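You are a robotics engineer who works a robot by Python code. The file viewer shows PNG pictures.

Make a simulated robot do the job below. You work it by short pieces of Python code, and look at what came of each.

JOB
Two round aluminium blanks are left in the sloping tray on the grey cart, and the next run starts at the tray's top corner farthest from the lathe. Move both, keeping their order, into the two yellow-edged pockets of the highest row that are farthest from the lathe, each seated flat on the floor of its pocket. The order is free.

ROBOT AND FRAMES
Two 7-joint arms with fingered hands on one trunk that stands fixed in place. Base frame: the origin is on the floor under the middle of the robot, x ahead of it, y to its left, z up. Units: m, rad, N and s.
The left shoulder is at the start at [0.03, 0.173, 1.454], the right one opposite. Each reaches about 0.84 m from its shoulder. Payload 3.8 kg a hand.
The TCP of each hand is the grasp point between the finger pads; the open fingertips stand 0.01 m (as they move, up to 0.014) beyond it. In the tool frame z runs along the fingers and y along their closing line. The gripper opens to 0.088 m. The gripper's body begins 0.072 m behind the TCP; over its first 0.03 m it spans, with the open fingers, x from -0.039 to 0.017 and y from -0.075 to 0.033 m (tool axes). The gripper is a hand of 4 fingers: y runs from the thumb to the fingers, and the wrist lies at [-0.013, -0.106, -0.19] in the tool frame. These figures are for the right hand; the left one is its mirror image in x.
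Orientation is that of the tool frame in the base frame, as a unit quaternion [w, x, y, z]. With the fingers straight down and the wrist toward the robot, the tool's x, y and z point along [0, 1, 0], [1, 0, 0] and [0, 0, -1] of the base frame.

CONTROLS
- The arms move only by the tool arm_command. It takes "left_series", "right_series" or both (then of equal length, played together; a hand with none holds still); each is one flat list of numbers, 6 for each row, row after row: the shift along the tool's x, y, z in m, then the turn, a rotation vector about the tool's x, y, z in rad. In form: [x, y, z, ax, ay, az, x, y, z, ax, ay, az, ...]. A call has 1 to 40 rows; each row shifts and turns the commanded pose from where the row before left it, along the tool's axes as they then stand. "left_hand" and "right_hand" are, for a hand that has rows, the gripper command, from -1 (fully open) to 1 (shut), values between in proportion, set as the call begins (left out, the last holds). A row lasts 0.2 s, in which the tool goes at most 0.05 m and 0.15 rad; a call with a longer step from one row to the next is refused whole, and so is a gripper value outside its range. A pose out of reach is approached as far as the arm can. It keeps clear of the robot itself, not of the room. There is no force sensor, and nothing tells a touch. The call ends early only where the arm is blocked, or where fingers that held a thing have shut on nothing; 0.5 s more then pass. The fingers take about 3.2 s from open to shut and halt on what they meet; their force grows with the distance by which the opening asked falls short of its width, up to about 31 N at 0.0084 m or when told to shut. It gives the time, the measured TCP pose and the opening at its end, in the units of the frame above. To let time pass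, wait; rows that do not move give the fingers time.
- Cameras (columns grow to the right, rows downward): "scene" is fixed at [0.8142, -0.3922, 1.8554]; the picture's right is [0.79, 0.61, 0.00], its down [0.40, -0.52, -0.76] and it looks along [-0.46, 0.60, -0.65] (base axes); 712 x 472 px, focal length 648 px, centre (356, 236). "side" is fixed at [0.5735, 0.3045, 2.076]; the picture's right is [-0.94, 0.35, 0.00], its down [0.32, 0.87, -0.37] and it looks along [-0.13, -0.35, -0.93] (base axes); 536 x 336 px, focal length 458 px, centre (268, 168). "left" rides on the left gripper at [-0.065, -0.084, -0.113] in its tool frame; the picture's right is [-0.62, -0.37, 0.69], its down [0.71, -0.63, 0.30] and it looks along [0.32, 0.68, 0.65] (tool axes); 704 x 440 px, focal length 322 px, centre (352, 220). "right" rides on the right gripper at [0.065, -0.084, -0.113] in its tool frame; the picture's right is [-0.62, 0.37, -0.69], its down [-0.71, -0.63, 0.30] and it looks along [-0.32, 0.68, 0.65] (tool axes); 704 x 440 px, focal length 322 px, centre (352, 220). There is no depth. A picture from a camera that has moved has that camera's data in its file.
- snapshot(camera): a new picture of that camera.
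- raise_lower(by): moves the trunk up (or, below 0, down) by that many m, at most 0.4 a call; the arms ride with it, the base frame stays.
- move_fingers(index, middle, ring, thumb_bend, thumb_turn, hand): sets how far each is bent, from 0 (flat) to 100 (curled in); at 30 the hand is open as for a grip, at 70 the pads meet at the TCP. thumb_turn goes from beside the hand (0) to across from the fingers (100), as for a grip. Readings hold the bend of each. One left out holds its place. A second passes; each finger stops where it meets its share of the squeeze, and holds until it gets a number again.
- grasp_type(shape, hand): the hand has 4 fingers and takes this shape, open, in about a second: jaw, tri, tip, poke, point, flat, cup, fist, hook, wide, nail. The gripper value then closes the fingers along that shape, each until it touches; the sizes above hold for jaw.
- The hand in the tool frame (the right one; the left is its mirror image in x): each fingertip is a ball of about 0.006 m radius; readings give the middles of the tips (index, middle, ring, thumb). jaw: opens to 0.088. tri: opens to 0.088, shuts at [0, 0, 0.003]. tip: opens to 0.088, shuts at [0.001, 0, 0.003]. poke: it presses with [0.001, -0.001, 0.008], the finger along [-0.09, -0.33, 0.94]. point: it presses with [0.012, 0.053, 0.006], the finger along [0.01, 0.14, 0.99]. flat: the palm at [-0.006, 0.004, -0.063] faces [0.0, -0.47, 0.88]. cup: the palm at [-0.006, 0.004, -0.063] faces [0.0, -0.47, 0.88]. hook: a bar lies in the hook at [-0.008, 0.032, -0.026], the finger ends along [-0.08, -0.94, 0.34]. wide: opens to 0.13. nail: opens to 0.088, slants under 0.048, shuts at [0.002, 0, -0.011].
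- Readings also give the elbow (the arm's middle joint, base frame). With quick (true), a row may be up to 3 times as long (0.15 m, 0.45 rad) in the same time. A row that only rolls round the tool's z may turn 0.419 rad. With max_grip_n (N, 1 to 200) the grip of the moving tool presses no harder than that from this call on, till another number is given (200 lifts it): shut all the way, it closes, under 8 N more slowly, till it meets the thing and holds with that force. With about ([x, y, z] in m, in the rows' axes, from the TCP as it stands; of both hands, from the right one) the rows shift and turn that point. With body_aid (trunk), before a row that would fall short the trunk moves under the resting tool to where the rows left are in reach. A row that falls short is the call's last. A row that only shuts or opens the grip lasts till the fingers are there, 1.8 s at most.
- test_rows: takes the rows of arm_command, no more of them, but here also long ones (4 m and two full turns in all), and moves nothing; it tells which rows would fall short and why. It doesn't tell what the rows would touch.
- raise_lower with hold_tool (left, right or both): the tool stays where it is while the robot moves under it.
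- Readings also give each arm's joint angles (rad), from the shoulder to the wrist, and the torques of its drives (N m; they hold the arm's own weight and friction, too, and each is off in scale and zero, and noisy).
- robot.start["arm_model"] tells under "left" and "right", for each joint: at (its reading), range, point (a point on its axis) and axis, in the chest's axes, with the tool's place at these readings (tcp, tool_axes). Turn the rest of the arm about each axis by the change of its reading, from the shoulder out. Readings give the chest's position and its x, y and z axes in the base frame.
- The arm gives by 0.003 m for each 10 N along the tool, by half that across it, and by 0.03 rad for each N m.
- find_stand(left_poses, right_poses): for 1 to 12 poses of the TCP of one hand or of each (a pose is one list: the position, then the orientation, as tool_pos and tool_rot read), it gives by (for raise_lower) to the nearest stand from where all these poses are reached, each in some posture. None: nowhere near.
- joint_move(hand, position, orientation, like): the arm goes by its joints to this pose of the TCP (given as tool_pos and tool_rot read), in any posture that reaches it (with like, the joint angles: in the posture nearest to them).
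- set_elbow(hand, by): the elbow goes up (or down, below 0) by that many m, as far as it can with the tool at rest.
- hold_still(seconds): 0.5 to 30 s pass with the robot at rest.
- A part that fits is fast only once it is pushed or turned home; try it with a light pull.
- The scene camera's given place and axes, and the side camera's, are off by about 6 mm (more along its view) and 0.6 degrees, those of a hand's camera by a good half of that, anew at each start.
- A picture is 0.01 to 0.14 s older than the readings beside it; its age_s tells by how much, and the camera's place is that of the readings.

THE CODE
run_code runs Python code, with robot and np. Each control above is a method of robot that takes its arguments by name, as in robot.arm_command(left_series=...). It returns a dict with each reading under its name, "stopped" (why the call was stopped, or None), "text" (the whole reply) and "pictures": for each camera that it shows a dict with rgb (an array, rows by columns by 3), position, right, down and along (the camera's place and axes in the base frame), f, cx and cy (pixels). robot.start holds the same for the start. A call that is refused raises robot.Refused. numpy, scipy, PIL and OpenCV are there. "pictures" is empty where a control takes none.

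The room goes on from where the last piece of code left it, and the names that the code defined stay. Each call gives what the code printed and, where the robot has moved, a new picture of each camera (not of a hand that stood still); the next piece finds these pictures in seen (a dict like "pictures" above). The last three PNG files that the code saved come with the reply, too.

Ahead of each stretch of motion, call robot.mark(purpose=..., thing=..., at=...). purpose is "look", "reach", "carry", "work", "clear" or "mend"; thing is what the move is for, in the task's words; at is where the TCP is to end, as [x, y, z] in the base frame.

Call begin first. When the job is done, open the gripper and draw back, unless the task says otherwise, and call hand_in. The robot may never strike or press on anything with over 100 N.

Request:
begin()

```text
The code runs in /workdir/runs/start0.
t: 0.0
left_tool_pos: [0.5122, 0.3004, 1.4626]
left_tool_rot: [0.0, 0.707, 0.707, 0.0]
left_opening: 0.0875
left_shape: jaw
left_bend: [30.0, 30.0, 30.0, 30.0, 97.0]
left_fingertips: [[-0.0049, 0.0488, 0.0016], [0.0092, 0.0497, 0.0026], [0.0227, 0.0506, 0.0007], [0.0004, -0.0502, 0.0011]]
left_joint angles: [0.18, 0.18, 0.019, 1.77, -0.365, 0.517, -0.024]
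left_joint torques: [-3.65, -8.76, 2.54, -4.72, 0.07, -0.47, 0.02]
left_elbow: [0.1214, 0.2964, 1.7409]
right_tool_pos: [0.4593, -0.1118, 1.4636]
right_tool_rot: [0.0, 0.707, 0.707, 0.0]
right_opening: 0.0876
right_shape: jaw
right_bend: [30.0, 30.0, 30.0, 30.0, 97.0]
right_fingertips: [[0.0052, 0.0488, 0.002], [-0.0086, 0.0497, 0.0034], [-0.0229, 0.0495, -0.0004], [0.0005, -0.05, 0.0009]]
right_joint angles: [-0.401, 0.138, -0.066, 2.051, -0.927, 0.597, 0.915]
right_joint torques: [-2.2, -6.21, 2.49, -5.44, -0.23, -0.33, -0.04]
right_elbow: [0.1058, -0.256, 1.7629]
trunk travel left (down, up): [-0.461, 0.129]
chest position: [0.0008, -0.0007, 1.4554]
chest axes: [[1.0, 0.0004, -0.0002], [-0.0004, 1.0, 0.0], [0.0002, 0.0, 1.0]]
at 0 s; pictures: scene, right, left, side
```

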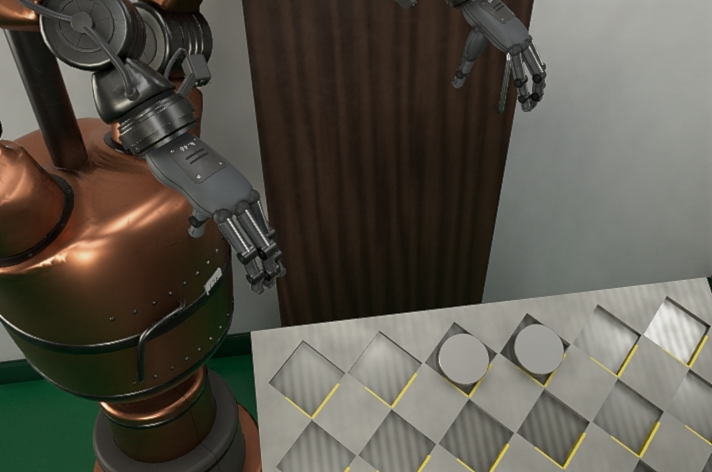

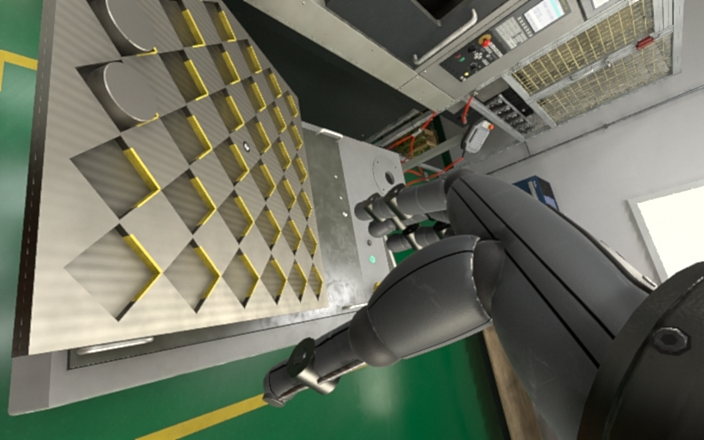

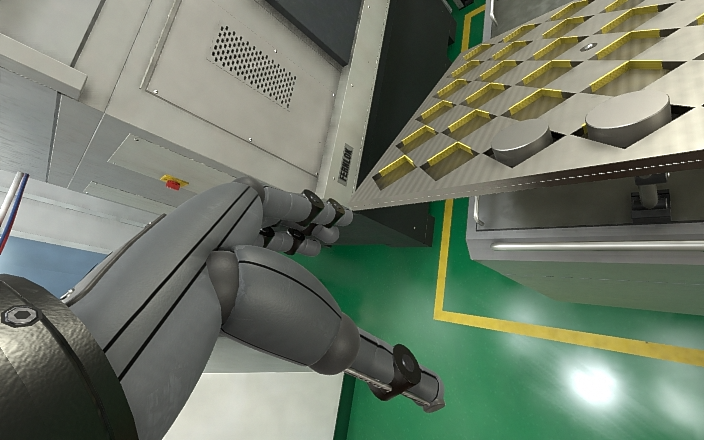

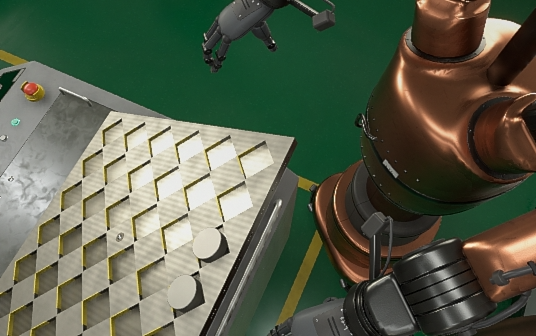

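```python
import numpy as np, cv2
from PIL import Image
S=robot.start
print(S.keys())
P0=S['pictures']
for k,p in P0.items():
    print(k,{a:(np.round(b,4).tolist() if a!='rgb' and not isinstance(b,str) else None) for a,b in p.items()}, p['rgb'].shape)
    Image.fromarray(p['rgb']).save(f'raw0_{k}.png')
print(S['arm_model'])
def crop(p,box,s,name):
    im=Image.fromarray(p['rgb']).crop(box); im=im.resize((im.width*s,im.height*s),Image.BICUBIC); im.save(name)
crop(P0['scene'],(240,260,712,472),3,'a.png')
crop(P0['side'],(60,90,320,336),5,'b.png')
crop(P0['right'],(0,0,352,380),3,'c.png')
```

```text
dict_keys(['stopped', 'text', 't', 'left_tool_pos', 'left_tool_rot', 'left_opening', 'left_shape', 'left_bend', 'left_fingertips', 'left_joint angles', 'left_joint torques', 'left_elbow', 'right_tool_pos', 'right_tool_rot', 'right_opening', 'right_shape', 'right_bend', 'right_fingertips', 'right_joint angles', 'right_joint torques', 'right_elbow', 'trunk travel left (down, up)', 'chest position', 'chest axes', 'pictures', 'arm_model'])
scene {'position': [0.8142, -0.3922, 1.8554], 'right': [0.7943, 0.6076, 0.0], 'down': [0.3965, -0.5183, -0.7577], 'along': [-0.4604, 0.6018, -0.6526], 'f': 648.4, 'cx': 356.0, 'cy': 236.0, 'age_s': 0.04, 'rgb': None} (472, 712, 3)
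right {'position': [0.3753, -0.0477, 1.5773], 'right': [0.3699, -0.6189, 0.6929], 'down': [-0.6291, -0.7157, -0.3034], 'along': [0.6837, -0.3236, -0.654], 'f': 322.1, 'cx': 352.0, 'cy': 220.0, 'age_s': 0.047, 'rgb': None} (440, 704, 3)
left {'position': [0.4309, 0.2335, 1.5751], 'right': [-0.3671, -0.6196, -0.6937], 'down': [-0.6299, 0.7144, -0.3047], 'along': [0.6845, 0.3252, -0.6525], 'f': 322.1, 'cx': 352.0, 'cy': 220.0, 'age_s': 0.04, 'rgb': None} (440, 704, 3)
side {'position': [0.5735, 0.3045, 2.076], 'right': [-0.937, 0.3494, 0.0], 'down': [0.3244, 0.8701, -0.371], 'along': [-0.1296, -0.3476, -0.9286], 'f': 458.3, 'cx': 268.0, 'cy': 168.0, 'age_s': 0.056, 'rgb': None} (336, 536, 3)
{'left': {'at': [0.18012, 0.17907, 0.01972, 1.76907, -0.36547, 0.51714, -0.02426], 'range': [[-2.25147, 2.25147], [-1.46608, 2.05949], [-2.56563, 2.56563], [0.03491, 2.56563], [-2.86234, 2.86234], [-2.00713, 2.00713], [-3.00197, 3.00197]], 'point': [[0.0297, 0.1192, -0.1483], [0.0297, 0.1734, 0.0003], [0.0466, 0.2089, 0.0886], [0.1206, 0.2949, 0.2869], [0.2209, 0.3095, 0.2794], [0.4066, 0.312, 0.1992], [0.4488, 0.312, 0.1433]], 'axis': [[-0.0002, 0.3429, 0.9394], [-0.1791, 0.9242, -0.3374], [-0.175, -0.3674, -0.9135], [-0.1601, 0.9261, -0.3418], [-0.918, -0.0124, 0.3964], [-0.0198, 0.9997, -0.0147], [-0.6021, -0.0002, 0.7985]], 'slides': [False, False, False, False, False, False, False], 'tcp': [0.5126, 0.2994, 0.0094], 'tool_axes': [[-0.0004, 1.0, 0.0], [1.0, 0.0004, 0.0003], [0.0003, -0.0001, -1.0]]}, 'right': {'at': [-0.40212, 0.13788, -0.0672, 2.05111, -0.92625, 0.59725, 0.91508], 'range': [[-2.25147, 2.25147], [-1.46608, 2.05949], [-2.56563, 2.56563], [0.03491, 2.56563], [-2.86234, 2.86234], [-2.00713, 2.00713], [-3.00197, 3.00197]], 'point': [[0.0297, -0.1193, -0.1483], [0.0297, -0.1735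, 0.0003], [0.0419, -0.2015, 0.092], [0.1036, -0.2542, 0.3056], [0.1964, -0.2151, 0.292], [0.3525, -0.1248, 0.2001], [0.3946, -0.1248, 0.1442]], 'axis': [[0.0002, 0.3429, -0.9394], [-0.3914, 0.8645, 0.3155], [0.1263, -0.2892, 0.9489], [-0.3293, 0.8901, 0.3151], [0.7715, 0.446, -0.4537], [-0.6331, 0.6097, -0.4771], [0.602, 0.0003, -0.7985]], 'slides': [False, False, False, False, False, False, False], 'tcp': [0.4585, -0.1121, 0.0104], 'tool_axes': [[-0.0003, 1.0, 0.0002], [1.0, 0.0003, 0.0003], [0.0003, 0.0002, -1.0]]}}
at 0 s; pictures: a.png, b.png, c.png
```

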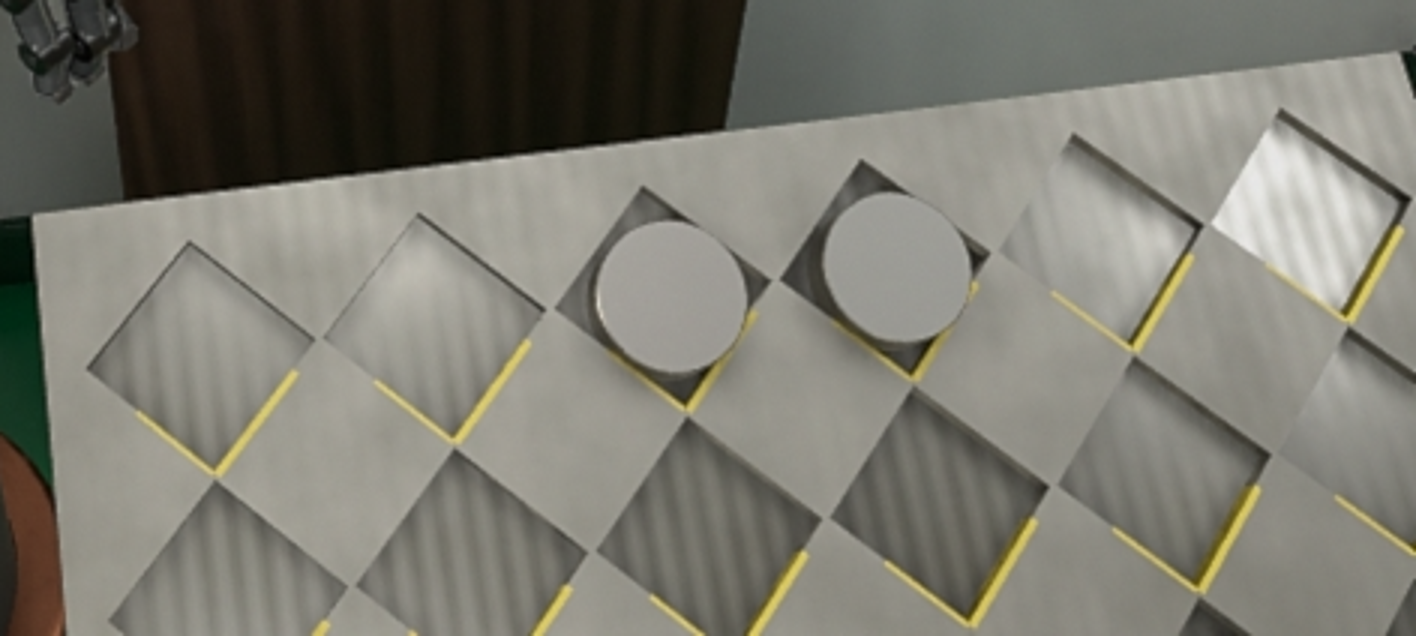

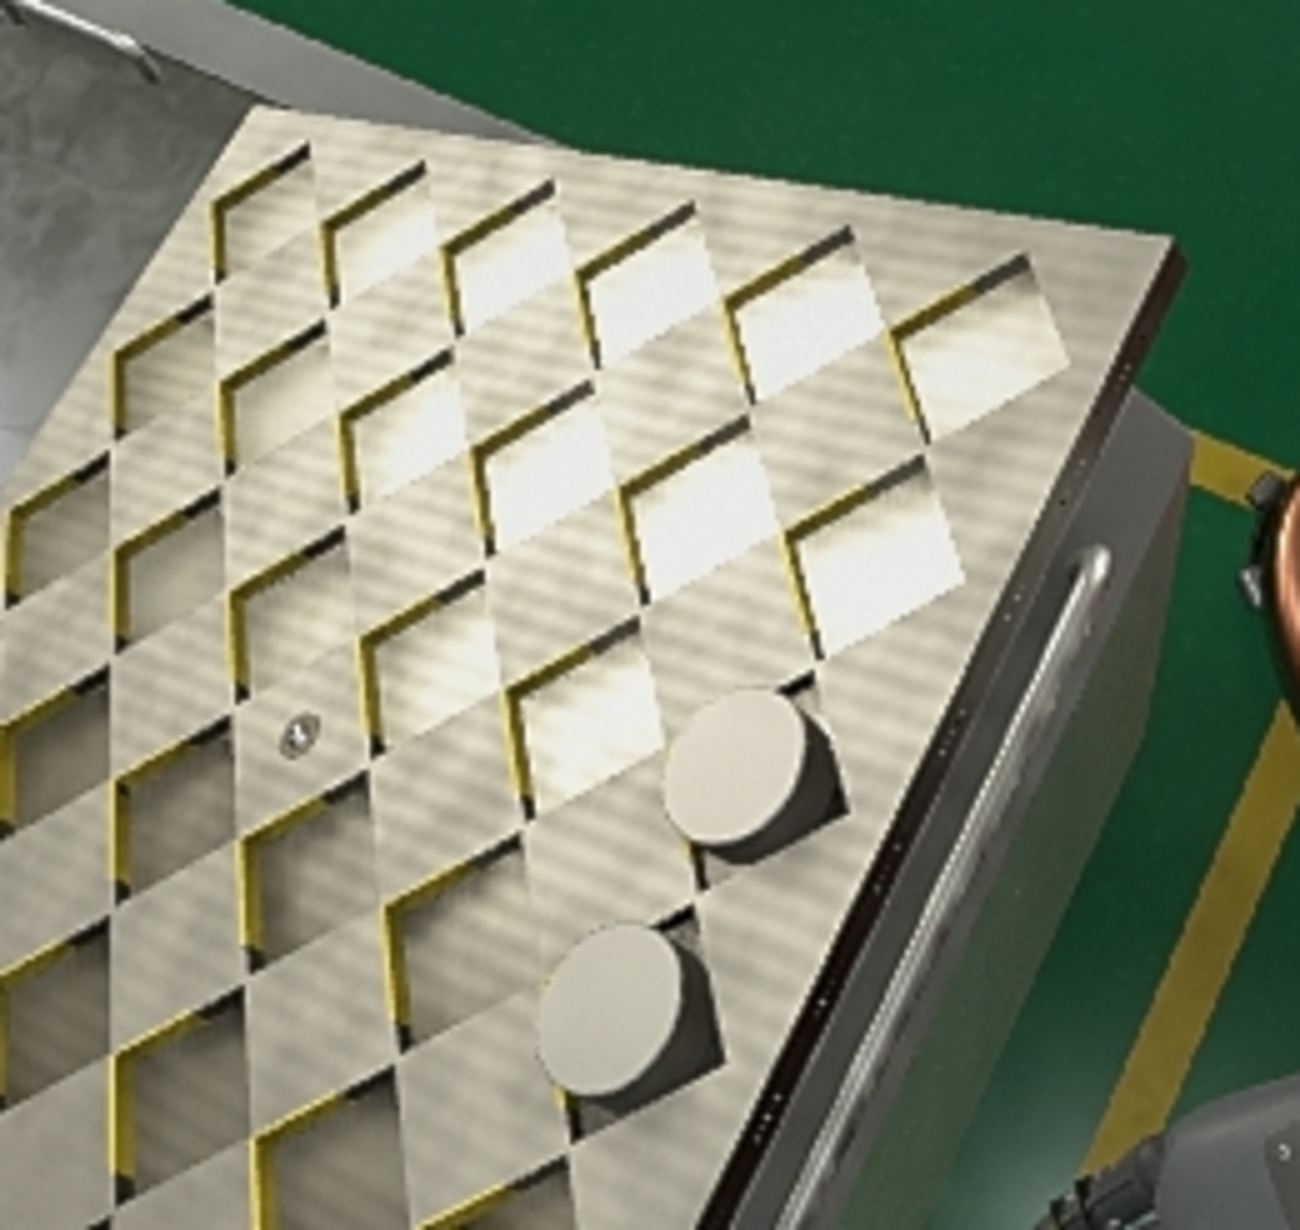

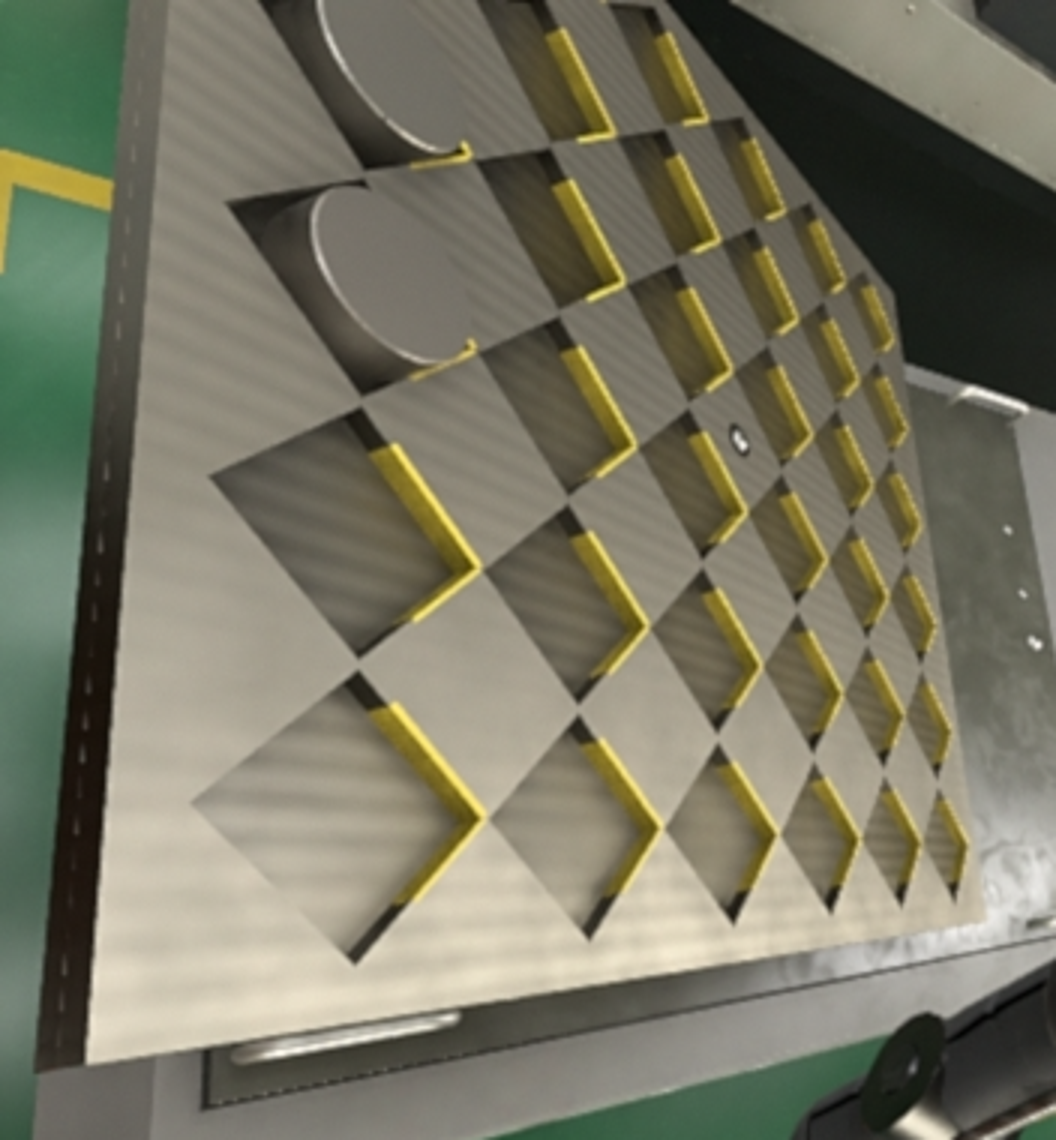

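```python
from scipy.optimize import least_squares
from scipy.spatial.transform import Rotation as Rot
obs=[]
def add(cam,o,s,d):
    for (i,j),cs in d.items():
        for c,(x,y) in cs.items(): obs.append((cam,i,j,c,o[0]+x/s,o[1]+y/s))
add('scene',(240,260),3,{(0,0):dict(T=(189,240),L=(87,369),R=(315,339),B=(217,476)),(1,0):dict(T=(418,212),L=(324,338),R=(547,309),B=(456,444)),
(2,0):dict(T=(642,185),L=(555,308),R=(772,280),B=(689,412)),(3,0):dict(T=(861,158),L=(779,279),R=(991,252),B=(915,381)),
(4,0):dict(T=(1073,133),L=(999,251),R=(1204,225),B=(1134,352)),(5,0):dict(T=(1280,108),L=(1211,223),R=(1412,198),B=(1349,322)),
(0,1):dict(T=(217,482),L=(109,622),R=(349,586)),(1,1):dict(T=(456,449),L=(357,585),R=(588,551)),(2,1):dict(T=(688,418),L=(596,550),R=(822,518)),
(3,1):dict(T=(914,387),L=(831,517),R=(1050,486),B=(972,626)),(4,1):dict(T=(1134,357),L=(1058,484),R=(1271,455),B=(1200,592))})
add('side',(60,90),5,{(0,0):dict(L=(1027,254),T=(1070,362),R=(929,443),B=(886,334)),(1,0):dict(L=(923,455),T=(965,579),R=(820,660),B=(782,537)),
(2,0):dict(L=(814,672),T=(850,812),R=(702,891)),(3,0):dict(L=(694,905),T=(727,1062),R=(575,1142)),(0,1):dict(L=(850,226),R=(752,405),B=(721,303)),
(1,1):dict(L=(748,416),R=(643,605),B=(616,490)),(2,1):dict(L=(638,617),R=(527,820),B=(503,692)),(3,1):dict(L=(521,835),R=(401,1052),B=(382,908)),
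(0,5):dict(L=(309,143),R=(217,284),B=(210,205)),(1,5):dict(L=(212,295),R=(115,440),B=(110,355))})
add('right',(0,0),3,{(0,0):dict(T=(191,802),L=(354,966),R=(357,670),B=(488,819)),(1,0):dict(T=(209,475),L=(358,659),R=(360,407),B=(482,568)),
(2,0):dict(T=(227,203),L=(362,397),R=(365,179),B=(477,350)),(0,1):dict(T=(492,820),L=(588,941),R=(578,714),B=(664,828)),(1,1):dict(T=(485,570),L=(578,704),R=(568,505),B=(649,626)),
(0,5):dict(L=(955,903),B=(970,848),R=(938,790))})
def camof(p,d=np.zeros(6)):
    R=np.array([p['right'],p['down'],p['along']]).T
    U,_,Vt=np.linalg.svd(R);R=U@Vt
    return dict(R=R@Rot.from_rotvec(d[3:]).as_matrix(),c=np.array(p['position'])+R@d[:3],f=p['f'],cx=p['cx'],cy=p['cy'])
def proj(C,X):
    q=(np.atleast_2d(X)-C['c'])@C['R']; return np.c_[C['cx']+C['f']*q[:,0]/q[:,2],C['cy']+C['f']*q[:,1]/q[:,2]]
def ray(C,x,y):
    d=C['R']@np.array([(x-C['cx'])/C['f'],(y-C['cy'])/C['f'],1]);return d/np.linalg.norm(d)
def tri(lst):
    A=np.zeros((3,3));b=np.zeros(3)
    for C,x,y in lst:
        d=ray(C,x,y);M=np.eye(3)-np.outer(d,d);A+=M;b+=M@C['c']
    return np.linalg.solve(A,b)
for key in [(0,0,'T'),(0,0,'B'),(2,0,'T'),(0,1,'L'),(0,5,'B')]:
    print(key,tri([(camof(P0[o[0]]),o[4],o[5]) for o in obs if o[1:4]==key]))
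# tray frame: a = down slope, b = along row toward lathe, n = up
CO=dict(T=(-1,0),B=(1,0),L=(0,-1),R=(0,1))
cams=['scene','side','right']
def res(x):
    R=Rot.from_rotvec(x[3:6]).as_matrix();pa,pb,h=x[6:9];r=[]
    C={c:camof(P0[c],x[9+6*k:15+6*k]) for k,c in enumerate(cams)}
    for cam,i,j,c,px,py in obs:
        X=x[:3]+R@np.array([j*pa+CO[c][0]*h,i*pb+CO[c][1]*h,0])
        r+=list((proj(C[cam],X)[0]-[px,py])/0.5)
    for k,c in enumerate(cams):
        s=1 if c in('scene','side') else .55
        r+=list(x[9+6*k:15+6*k]/(s*np.array([.004,.004,.006,.007,.007,.007])))
    return np.array(r)
x0=np.r_[.5,-.1,1.3,0,.5,0,.08,.08,.04,np.zeros(18)]
sol=least_squares(res,x0,x_scale=0.01);x=sol.x
print(x[:9],np.sqrt(np.mean(sol.fun**2)));print(x[9:].reshape(-1,6).round(4))
RT=Rot.from_rotvec(x[3:6]).as_matrix();print(RT)
crop(P0['left'],(340,0,704,230),4,'a.png')
```

```text
(0, 0, 'T') [ 0.44250126 -0.01609808  1.23521353]
(0, 0, 'B') [ 0.50273204 -0.0738701   1.18834409]
(2, 0, 'T') [0.57921112 0.12127882 1.23709704]
(0, 1, 'L') [ 0.49941501 -0.13698823  1.1641948 ]
(0, 5, 'B') [ 0.80372207 -0.37828376  0.94906546]
[ 0.47288999 -0.04238294  1.21290715  0.19930059  0.47746698 -0.76417774
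  0.09684626  0.09701196  0.04691898] 1.0205493866118387
[[-0.0057 -0.0001 -0.0058  0.0033  0.0112  0.0136]
 [ 0.0001  0.0022  0.0045 -0.0002 -0.0013 -0.0039]
 [-0.0002 -0.0015  0.0002  0.0053 -0.002  -0.0042]]
[[ 0.62203575  0.70453118  0.34162455]
 [-0.61593654  0.70966917 -0.34204072]
 [-0.48341876  0.00234251  0.87538609]]
at 0 s; pictures: a.png
```

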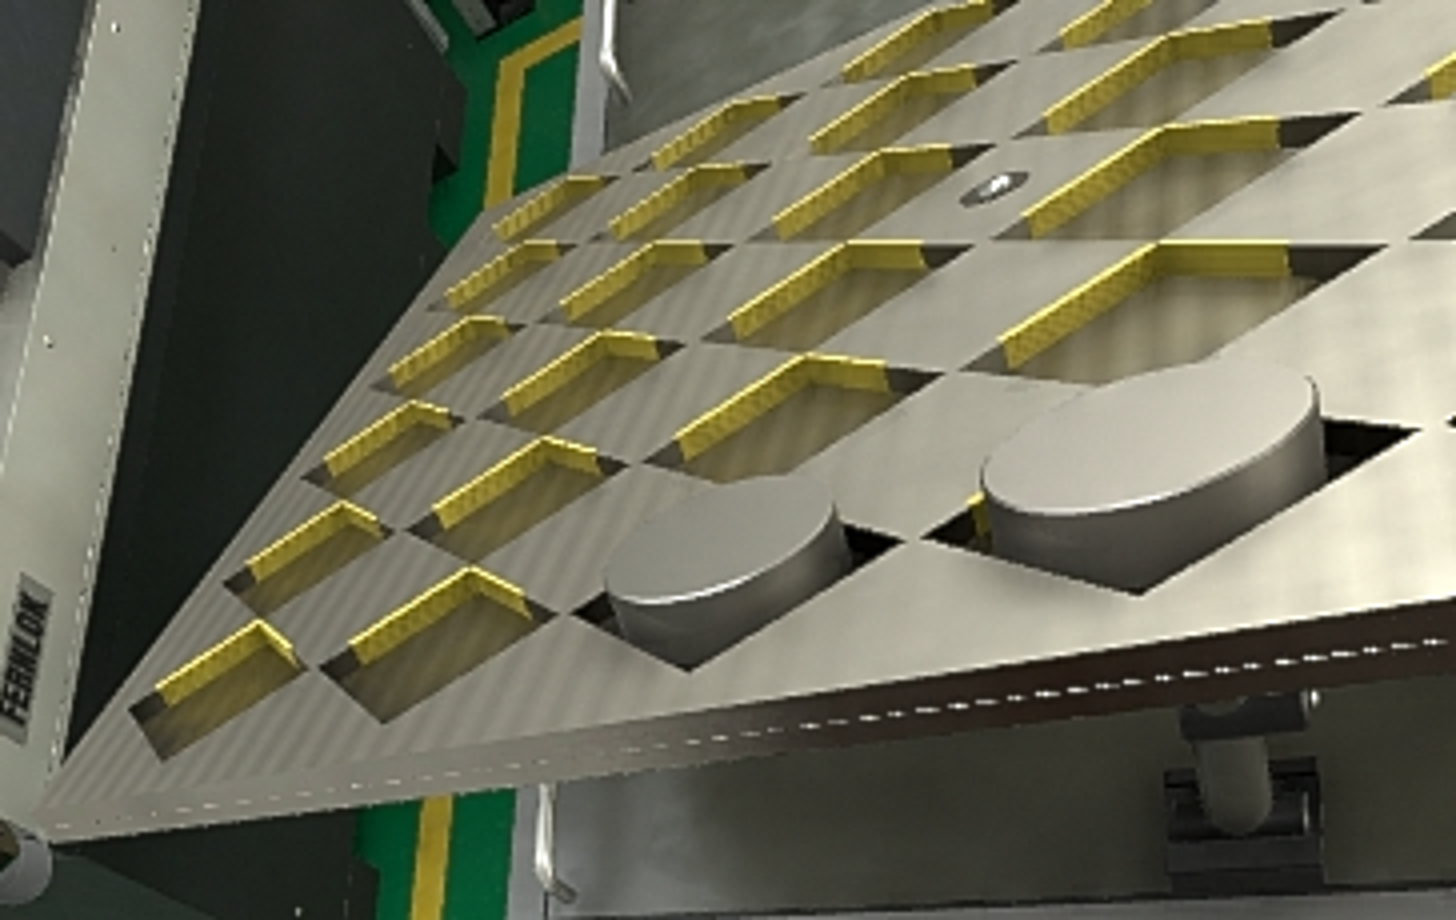

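```python
add('left',(340,0),4,{(2,0):dict(T=(1141,596),L=(1421,430),R=(918,539)),(3,0):dict(T=(690,672),L=(906,541),R=(567,614)),(4,0):dict(T=(386,723),L=(559,615),R=(317,667)),
(5,0):dict(T=(163,761),L=(306,668),R=(128,709)),(2,1):dict(L=(1392,244),R=(957,371)),(3,1):dict(L=(946,373),R=(640,463)),(4,1):dict(L=(631,464),R=(406,530)),(5,1):dict(R=(222,582))})
cams=['scene','side','right','left']
x0=np.r_[x[:9],np.zeros(24)]
sol=least_squares(res,x0,x_scale=0.01);x=sol.x
print(x[:9],np.sqrt(np.mean(sol.fun**2)));print(x[9:].reshape(-1,6).round(4))
print('sd',np.sqrt(np.diag(np.linalg.inv(sol.jac.T@sol.jac)))[:9])
RT=Rot.from_rotvec(x[3:6]).as_matrix();print(RT)
crop(P0['scene'],(420,305,580,405),9,'a.png')
crop(P0['side'],(155,215,245,325),11,'b.png')
crop(P0['left'],(475,80,704,175),6,'c.png')
```

```text
[ 0.47265315 -0.04130859  1.20944439  0.19844499  0.47830385 -0.76421977
  0.09743303  0.09759293  0.04719385] 0.9741361112428646
[[-0.0047  0.0005 -0.0072  0.0027  0.011   0.0141]
 [ 0.0005  0.0046  0.0018 -0.0001 -0.0008 -0.0042]
 [-0.0018 -0.0016  0.0002  0.0047 -0.0028 -0.0048]
 [ 0.0005 -0.0016 -0.003   0.0013 -0.0013  0.0003]]
sd [0.00201786 0.00188132 0.00324492 0.00257078 0.00272608 0.00239278
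 0.00062142 0.00060652 0.00029851]
[[ 0.62165027  0.70439148  0.34261289]
 [-0.61602647  0.70981053 -0.34158513]
 [-0.48379989  0.00128788  0.8751777 ]]
at 0 s; pictures: a.png, b.png, c.png
```

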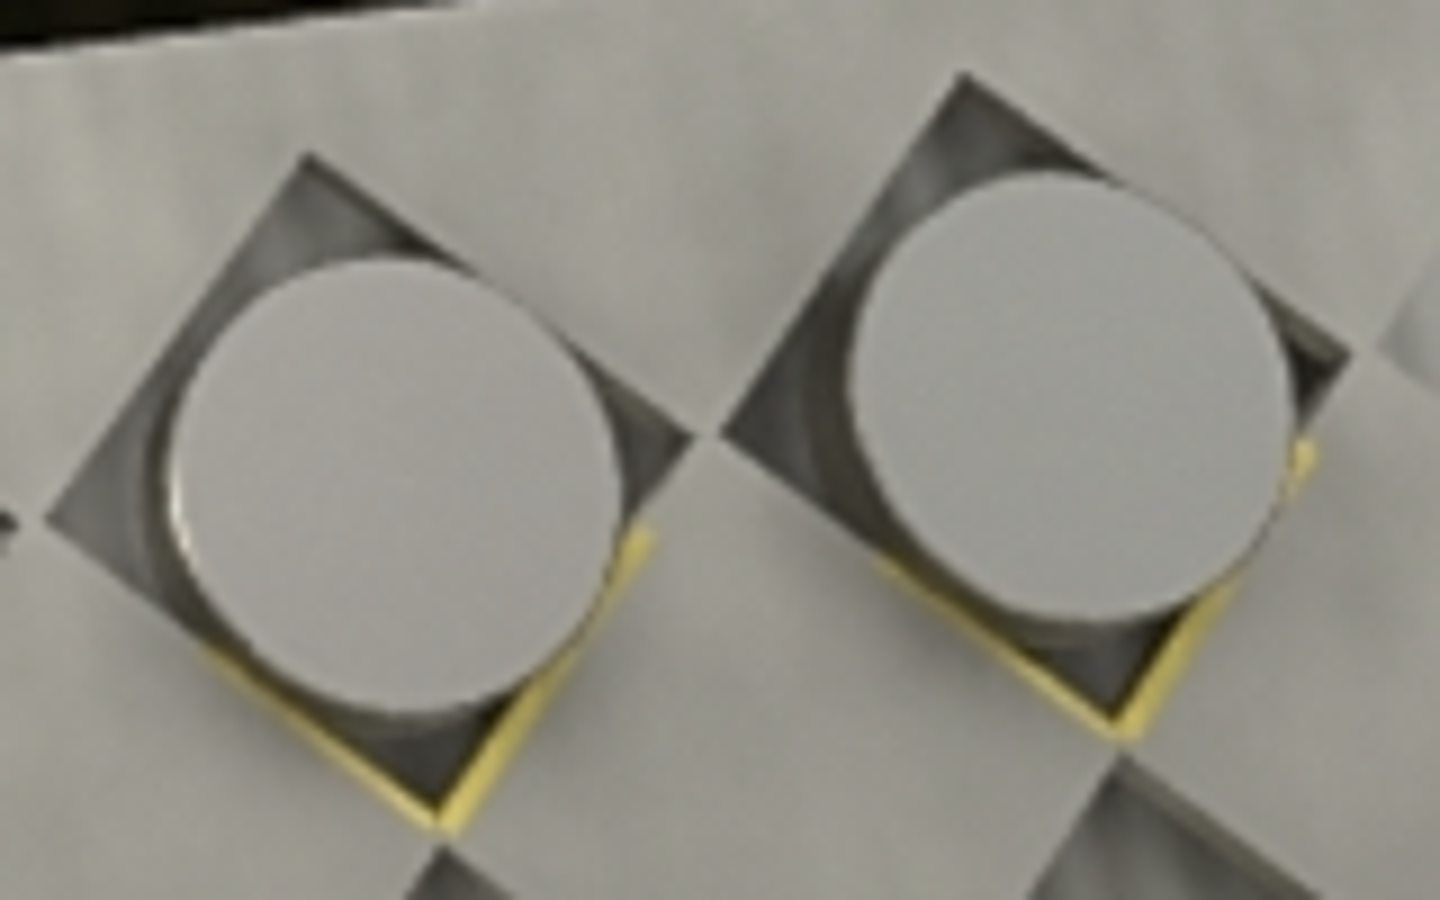

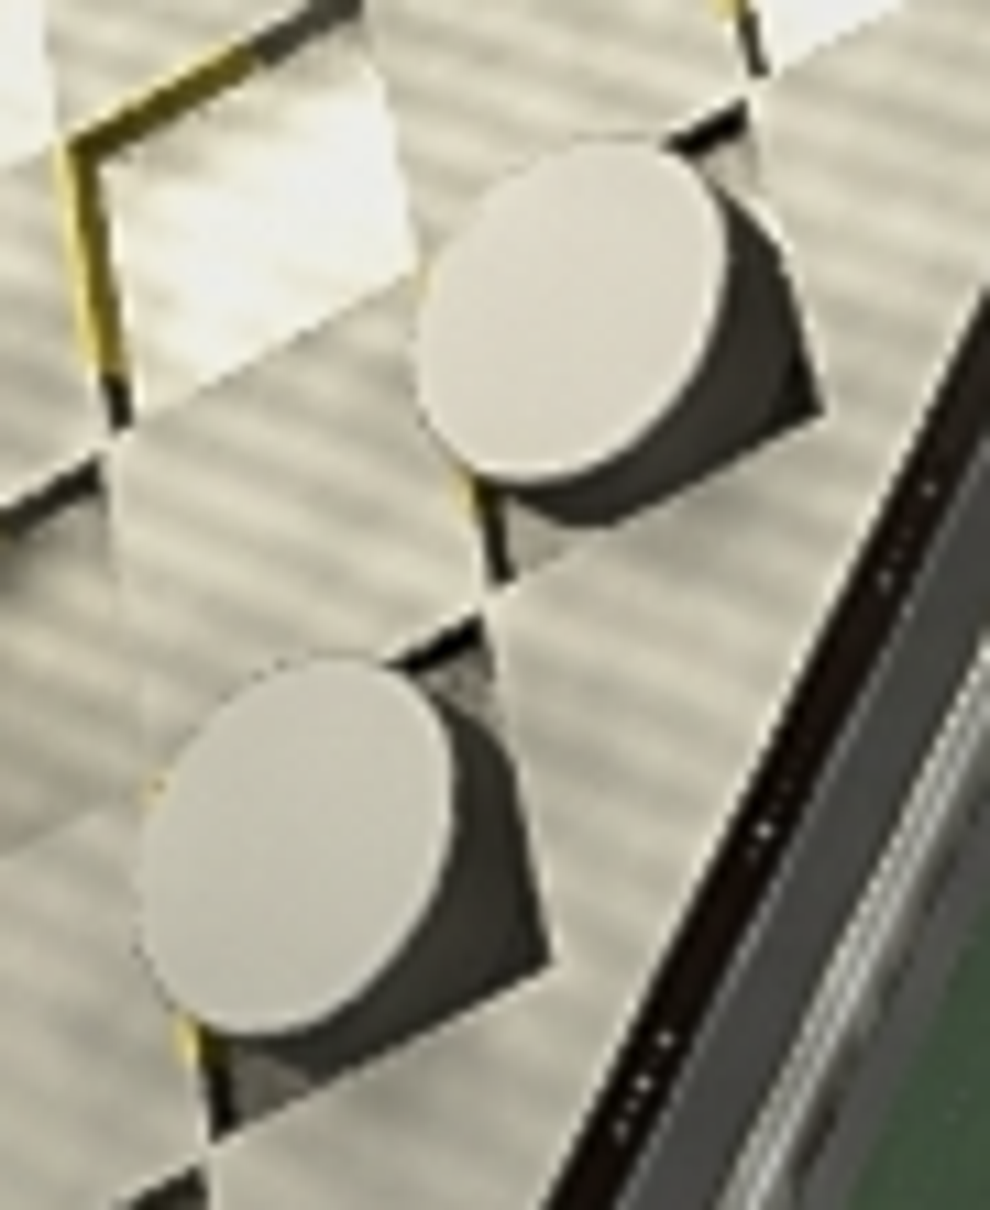

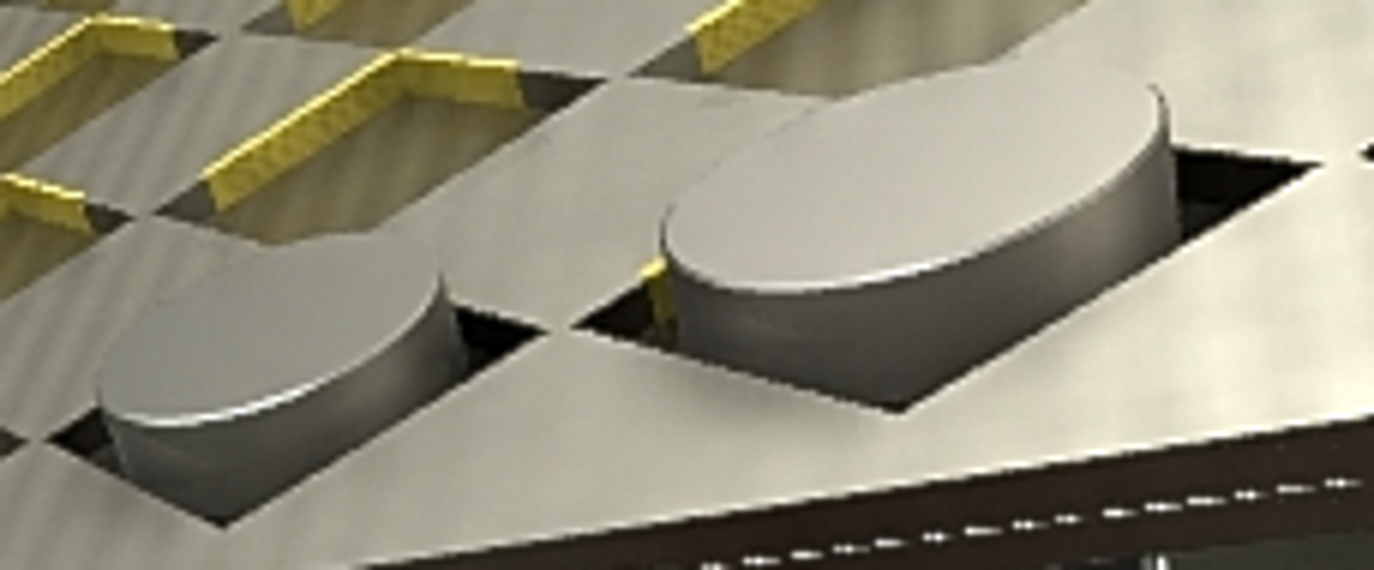

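```python
CC={c:camof(P0[c],x[9+6*k:15+6*k]) for k,c in enumerate(cams)}
OT=x[:3].copy();pa,pb,hd=x[6:9]
def W(p): return OT+np.asarray(p)@RT.T
def onplane(C,px,py,h):
    d=ray(C,px,py)@RT;c=(C['c']-OT)@RT;return c+d*(h-c[2])/d[2]
def pts(cam,o,s,l): return [(cam,o[0]+a/s,o[1]+b/s) for a,b in l]
rimA=pts('scene',(420,305),9,[(168,480),(200,350),(290,275),(390,256),(470,275),(580,360),(623,490),(590,620),(510,690),(410,715),(280,675),(195,580)])+\
 pts('side',(155,215),11,[(415,360),(440,440),(530,482),(620,450),(700,350),(726,250),(700,170),(610,135),(500,180)])+\
 pts('left',(475,80),6,[(661,240),(700,280),(790,293),(900,277),(1050,222),(1140,160),(1166,110),(1140,75),(810,108),(700,180)])+\
 pts('right',(0,0),3,[(311,225),(322,195),(318,265),(350,315),(400,355),(435,365)])
rimB=pts('scene',(420,305),9,[(848,380),(880,265),(960,192),(1050,170),(1120,185),(1250,280),(1296,410),(1260,540),(1180,605),(1090,622),(980,590),(880,490)])+\
 pts('side',(155,215),11,[(137,900),(165,990),(250,1037),(350,1000),(430,890),(453,790),(420,690),(330,655),(230,700)])+\
 pts('left',(475,80),6,[(97,390),(120,418),(175,426),(280,400),(380,345),(430,300),(441,270),(400,237),(160,300)])+\
 pts('right',(0,0),3,[(319,10),(335,60),(385,120),(440,152)])
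for rim,i in((rimA,2),(rimB,3)):
    def f(y): return [np.linalg.norm(onplane(CC[c],a,b,y[2])[:2]-[y[0],y[1]+i*pb])-y[3] for c,a,b in rim]
    s=least_squares(f,[0,0,.02,.03],x_scale=.01);print(s.x.round(4),np.std(s.fun))
# pocket depth from the ends of the yellow liner
def depth(cam,top,bot):
    T=onplane(CC[cam],*top,0)
    s=least_squares(lambda d:proj(CC[cam],W(T-[0,0,d[0]]))[0]-bot,[.01],x_scale=.01);print('depth',T.round(4),s.x,s.fun)
depth('left',(475+520/6,80+65/6),(475+524/6,80+107/6))
depth('left',(475+208/6,80+178/6),(475+218/6,80+211/6))
depth('right',(399/3,444/3),(371/3,454/3))
depth('right',(397/3,702/3),(372/3,712/3))
for q in [(438,805),(446,836),(1115,718),(1126,742),(45,518),(308,152),(694,437)]:
    print(onplane(CC['scene'],420+q[0]/9,305+q[1]/9,0).round(4),onplane(CC['scene'],420+q[0]/9,305+q[1]/9,-.01).round(4))
print('edge',onplane(CC['scene'],240+32/3,260+215/3,0),onplane(CC['scene'],240+1398/3,260+53/3,0))
for i in range(4): print(W([0,i*pb,0]))
```

```text
[ 0.0026 -0.0002  0.0133  0.0318] 0.0006772834928745988
[0.0025 0.0001 0.0132 0.0317] 0.0006711245892114186
depth [0.1186 0.2643 0.    ] [0.01009217] [ 1.05535692 -0.27003862]
depth [0.1076 0.3287 0.    ] [0.00913916] [ 0.20779684 -0.07175572]
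depth [0.0139 0.1362 0.    ] [0.01306165] [0.00938188 0.02603944]
depth [0.0133 0.0381 0.    ] [0.01115699] [-0.25551765 -0.90300783]
[0.0449 0.1954 0.    ] [ 0.044  0.198 -0.01 ]
[0.0491 0.1957 0.    ] [ 0.0483  0.1983 -0.01  ]
[0.0455 0.2928 0.    ] [ 0.0446  0.2965 -0.01  ]
[0.0489 0.2935 0.    ] [ 0.0481  0.2973 -0.01  ]
[-0.0007  0.1481  0.    ] [-0.0022  0.1501 -0.01  ]
[-0.0473  0.1949  0.    ] [-0.0494  0.1975 -0.01  ]
[-0.0004  0.2419  0.    ] [-0.0018  0.245  -0.01  ]
edge [-0.06613042 -0.06380981  0.        ] [-0.06577746  0.55072934  0.        ]
[ 0.47265315 -0.04130859  1.20944439]
[0.54139678 0.0279639  1.20957008]
[0.6101404  0.09723639 1.20969577]
[0.67888403 0.16650888 1.20982146]
at 0 s; pictures: none, as the robot has not moved
```

```python
AM=S['arm_model']
def fk(h,q,chest=np.array(S['chest position']),allp=False):
    m=AM[h];R=np.eye(3);t=np.zeros(3);ps=[]
    for k in range(7):
        p=np.array(m['point'][k]);ax=np.array(m['axis'][k]);ax=ax/np.linalg.norm(ax)
        ps.append(R@p+t+chest)
        Rk=Rot.from_rotvec(ax*(q[k]-m['at'][k])).as_matrix()
        t=t+R@(p-Rk@p);R=R@Rk
    P=R@np.array(m['tcp'])+t+chest;RR=R@np.array(m['tool_axes']).T
    return (P,RR,ps) if allp else (P,RR)
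for q4 in [0.035,.1,.2,.3,.4,.5,.6,.8]:
    q=np.array(AM['left']['at']);q[3]=q4;_,_,ps=fk('left',q,allp=True);print(q4,np.linalg.norm(ps[5]-ps[1]).round(4))
def Rtool(th):
    y=RT@[np.cos(th),np.sin(th),0];z=-RT[:,2];return np.array([np.cross(y,z),y,z]).T
def quat(R): q=Rot.from_matrix(R).as_quat();return [q[3],q[0],q[1],q[2]]
def Rq(q): return Rot.from_quat([q[1],q[2],q[3],q[0]]).as_matrix()
for h,sg in(('left',1),('right',-1)):
    sh=np.array([.0305,.173*sg,1.4557])
    for th in [0,20,30,45,60,75,90]:
        R=Rtool(np.radians(th));o=[]
        for i in range(4):
            w=W([.0025,i*pb,.010])+R@[.013*sg,-.106,-.19];o.append((round(np.linalg.norm(w-sh),3),round(np.linalg.norm((w-sh)[:2]),3)))
        print(h,th,[tuple(map(float,a)) for a in o])
for th in [0,30,45,60]:
    r=robot.find_stand(left_poses=[list(W([.0025,i*pb,.010]))+quat(Rtool(np.radians(th))) for i in range(4)]);print(th,r['text'][:300])
crop(P0['scene'],(420,0,580,130),7,'a.png')
crop(P0['scene'],(140,130,310,310),6,'b.png')
crop(P0['side'],(180,0,340,90),8,'c.png')
```

```text
0.035 0.621
0.1 0.6226
0.2 0.6239
0.3 0.6235
0.4 0.6216
0.5 0.6182
0.6 0.6132
0.8 0.5987
left 0 [(0.502, 0.501), (0.543, 0.543), (0.598, 0.597), (0.662, 0.662)]
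left 20 [(0.492, 0.492), (0.527, 0.527), (0.577, 0.577), (0.638, 0.638)]
left 30 [(0.493, 0.492), (0.524, 0.524), (0.571, 0.571), (0.63, 0.63)]
left 45 [(0.5, 0.499), (0.527, 0.526), (0.57, 0.569), (0.625, 0.624)]
left 60 [(0.515, 0.513), (0.537, 0.536), (0.576, 0.574), (0.627, 0.626)]
left 75 [(0.535, 0.532), (0.554, 0.552), (0.59, 0.587), (0.638, 0.636)]
left 90 [(0.559, 0.555), (0.576, 0.573), (0.609, 0.606), (0.655, 0.652)]
right 0 [(0.453, 0.453), (0.54, 0.539), (0.63, 0.629), (0.721, 0.721)]
right 20 [(0.428, 0.428), (0.512, 0.512), (0.601, 0.6), (0.691, 0.691)]
right 30 [(0.421, 0.42), (0.503, 0.502), (0.59, 0.589), (0.68, 0.679)]
right 45 [(0.416, 0.414), (0.495, 0.494), (0.58, 0.579), (0.668, 0.667)]
right 60 [(0.421, 0.417), (0.496, 0.494), (0.578, 0.576), (0.665, 0.663)]
right 75 [(0.433, 0.429), (0.506, 0.501), (0.585, 0.582), (0.67, 0.667)]
right 90 [(0.453, 0.446), (0.523, 0.517), (0.6, 0.595), (0.683, 0.678)]
0 by: None
30 by: None
45 by: None
60 by: None
at 0 s; pictures: scene, side, a.png, b.png, c.png
```

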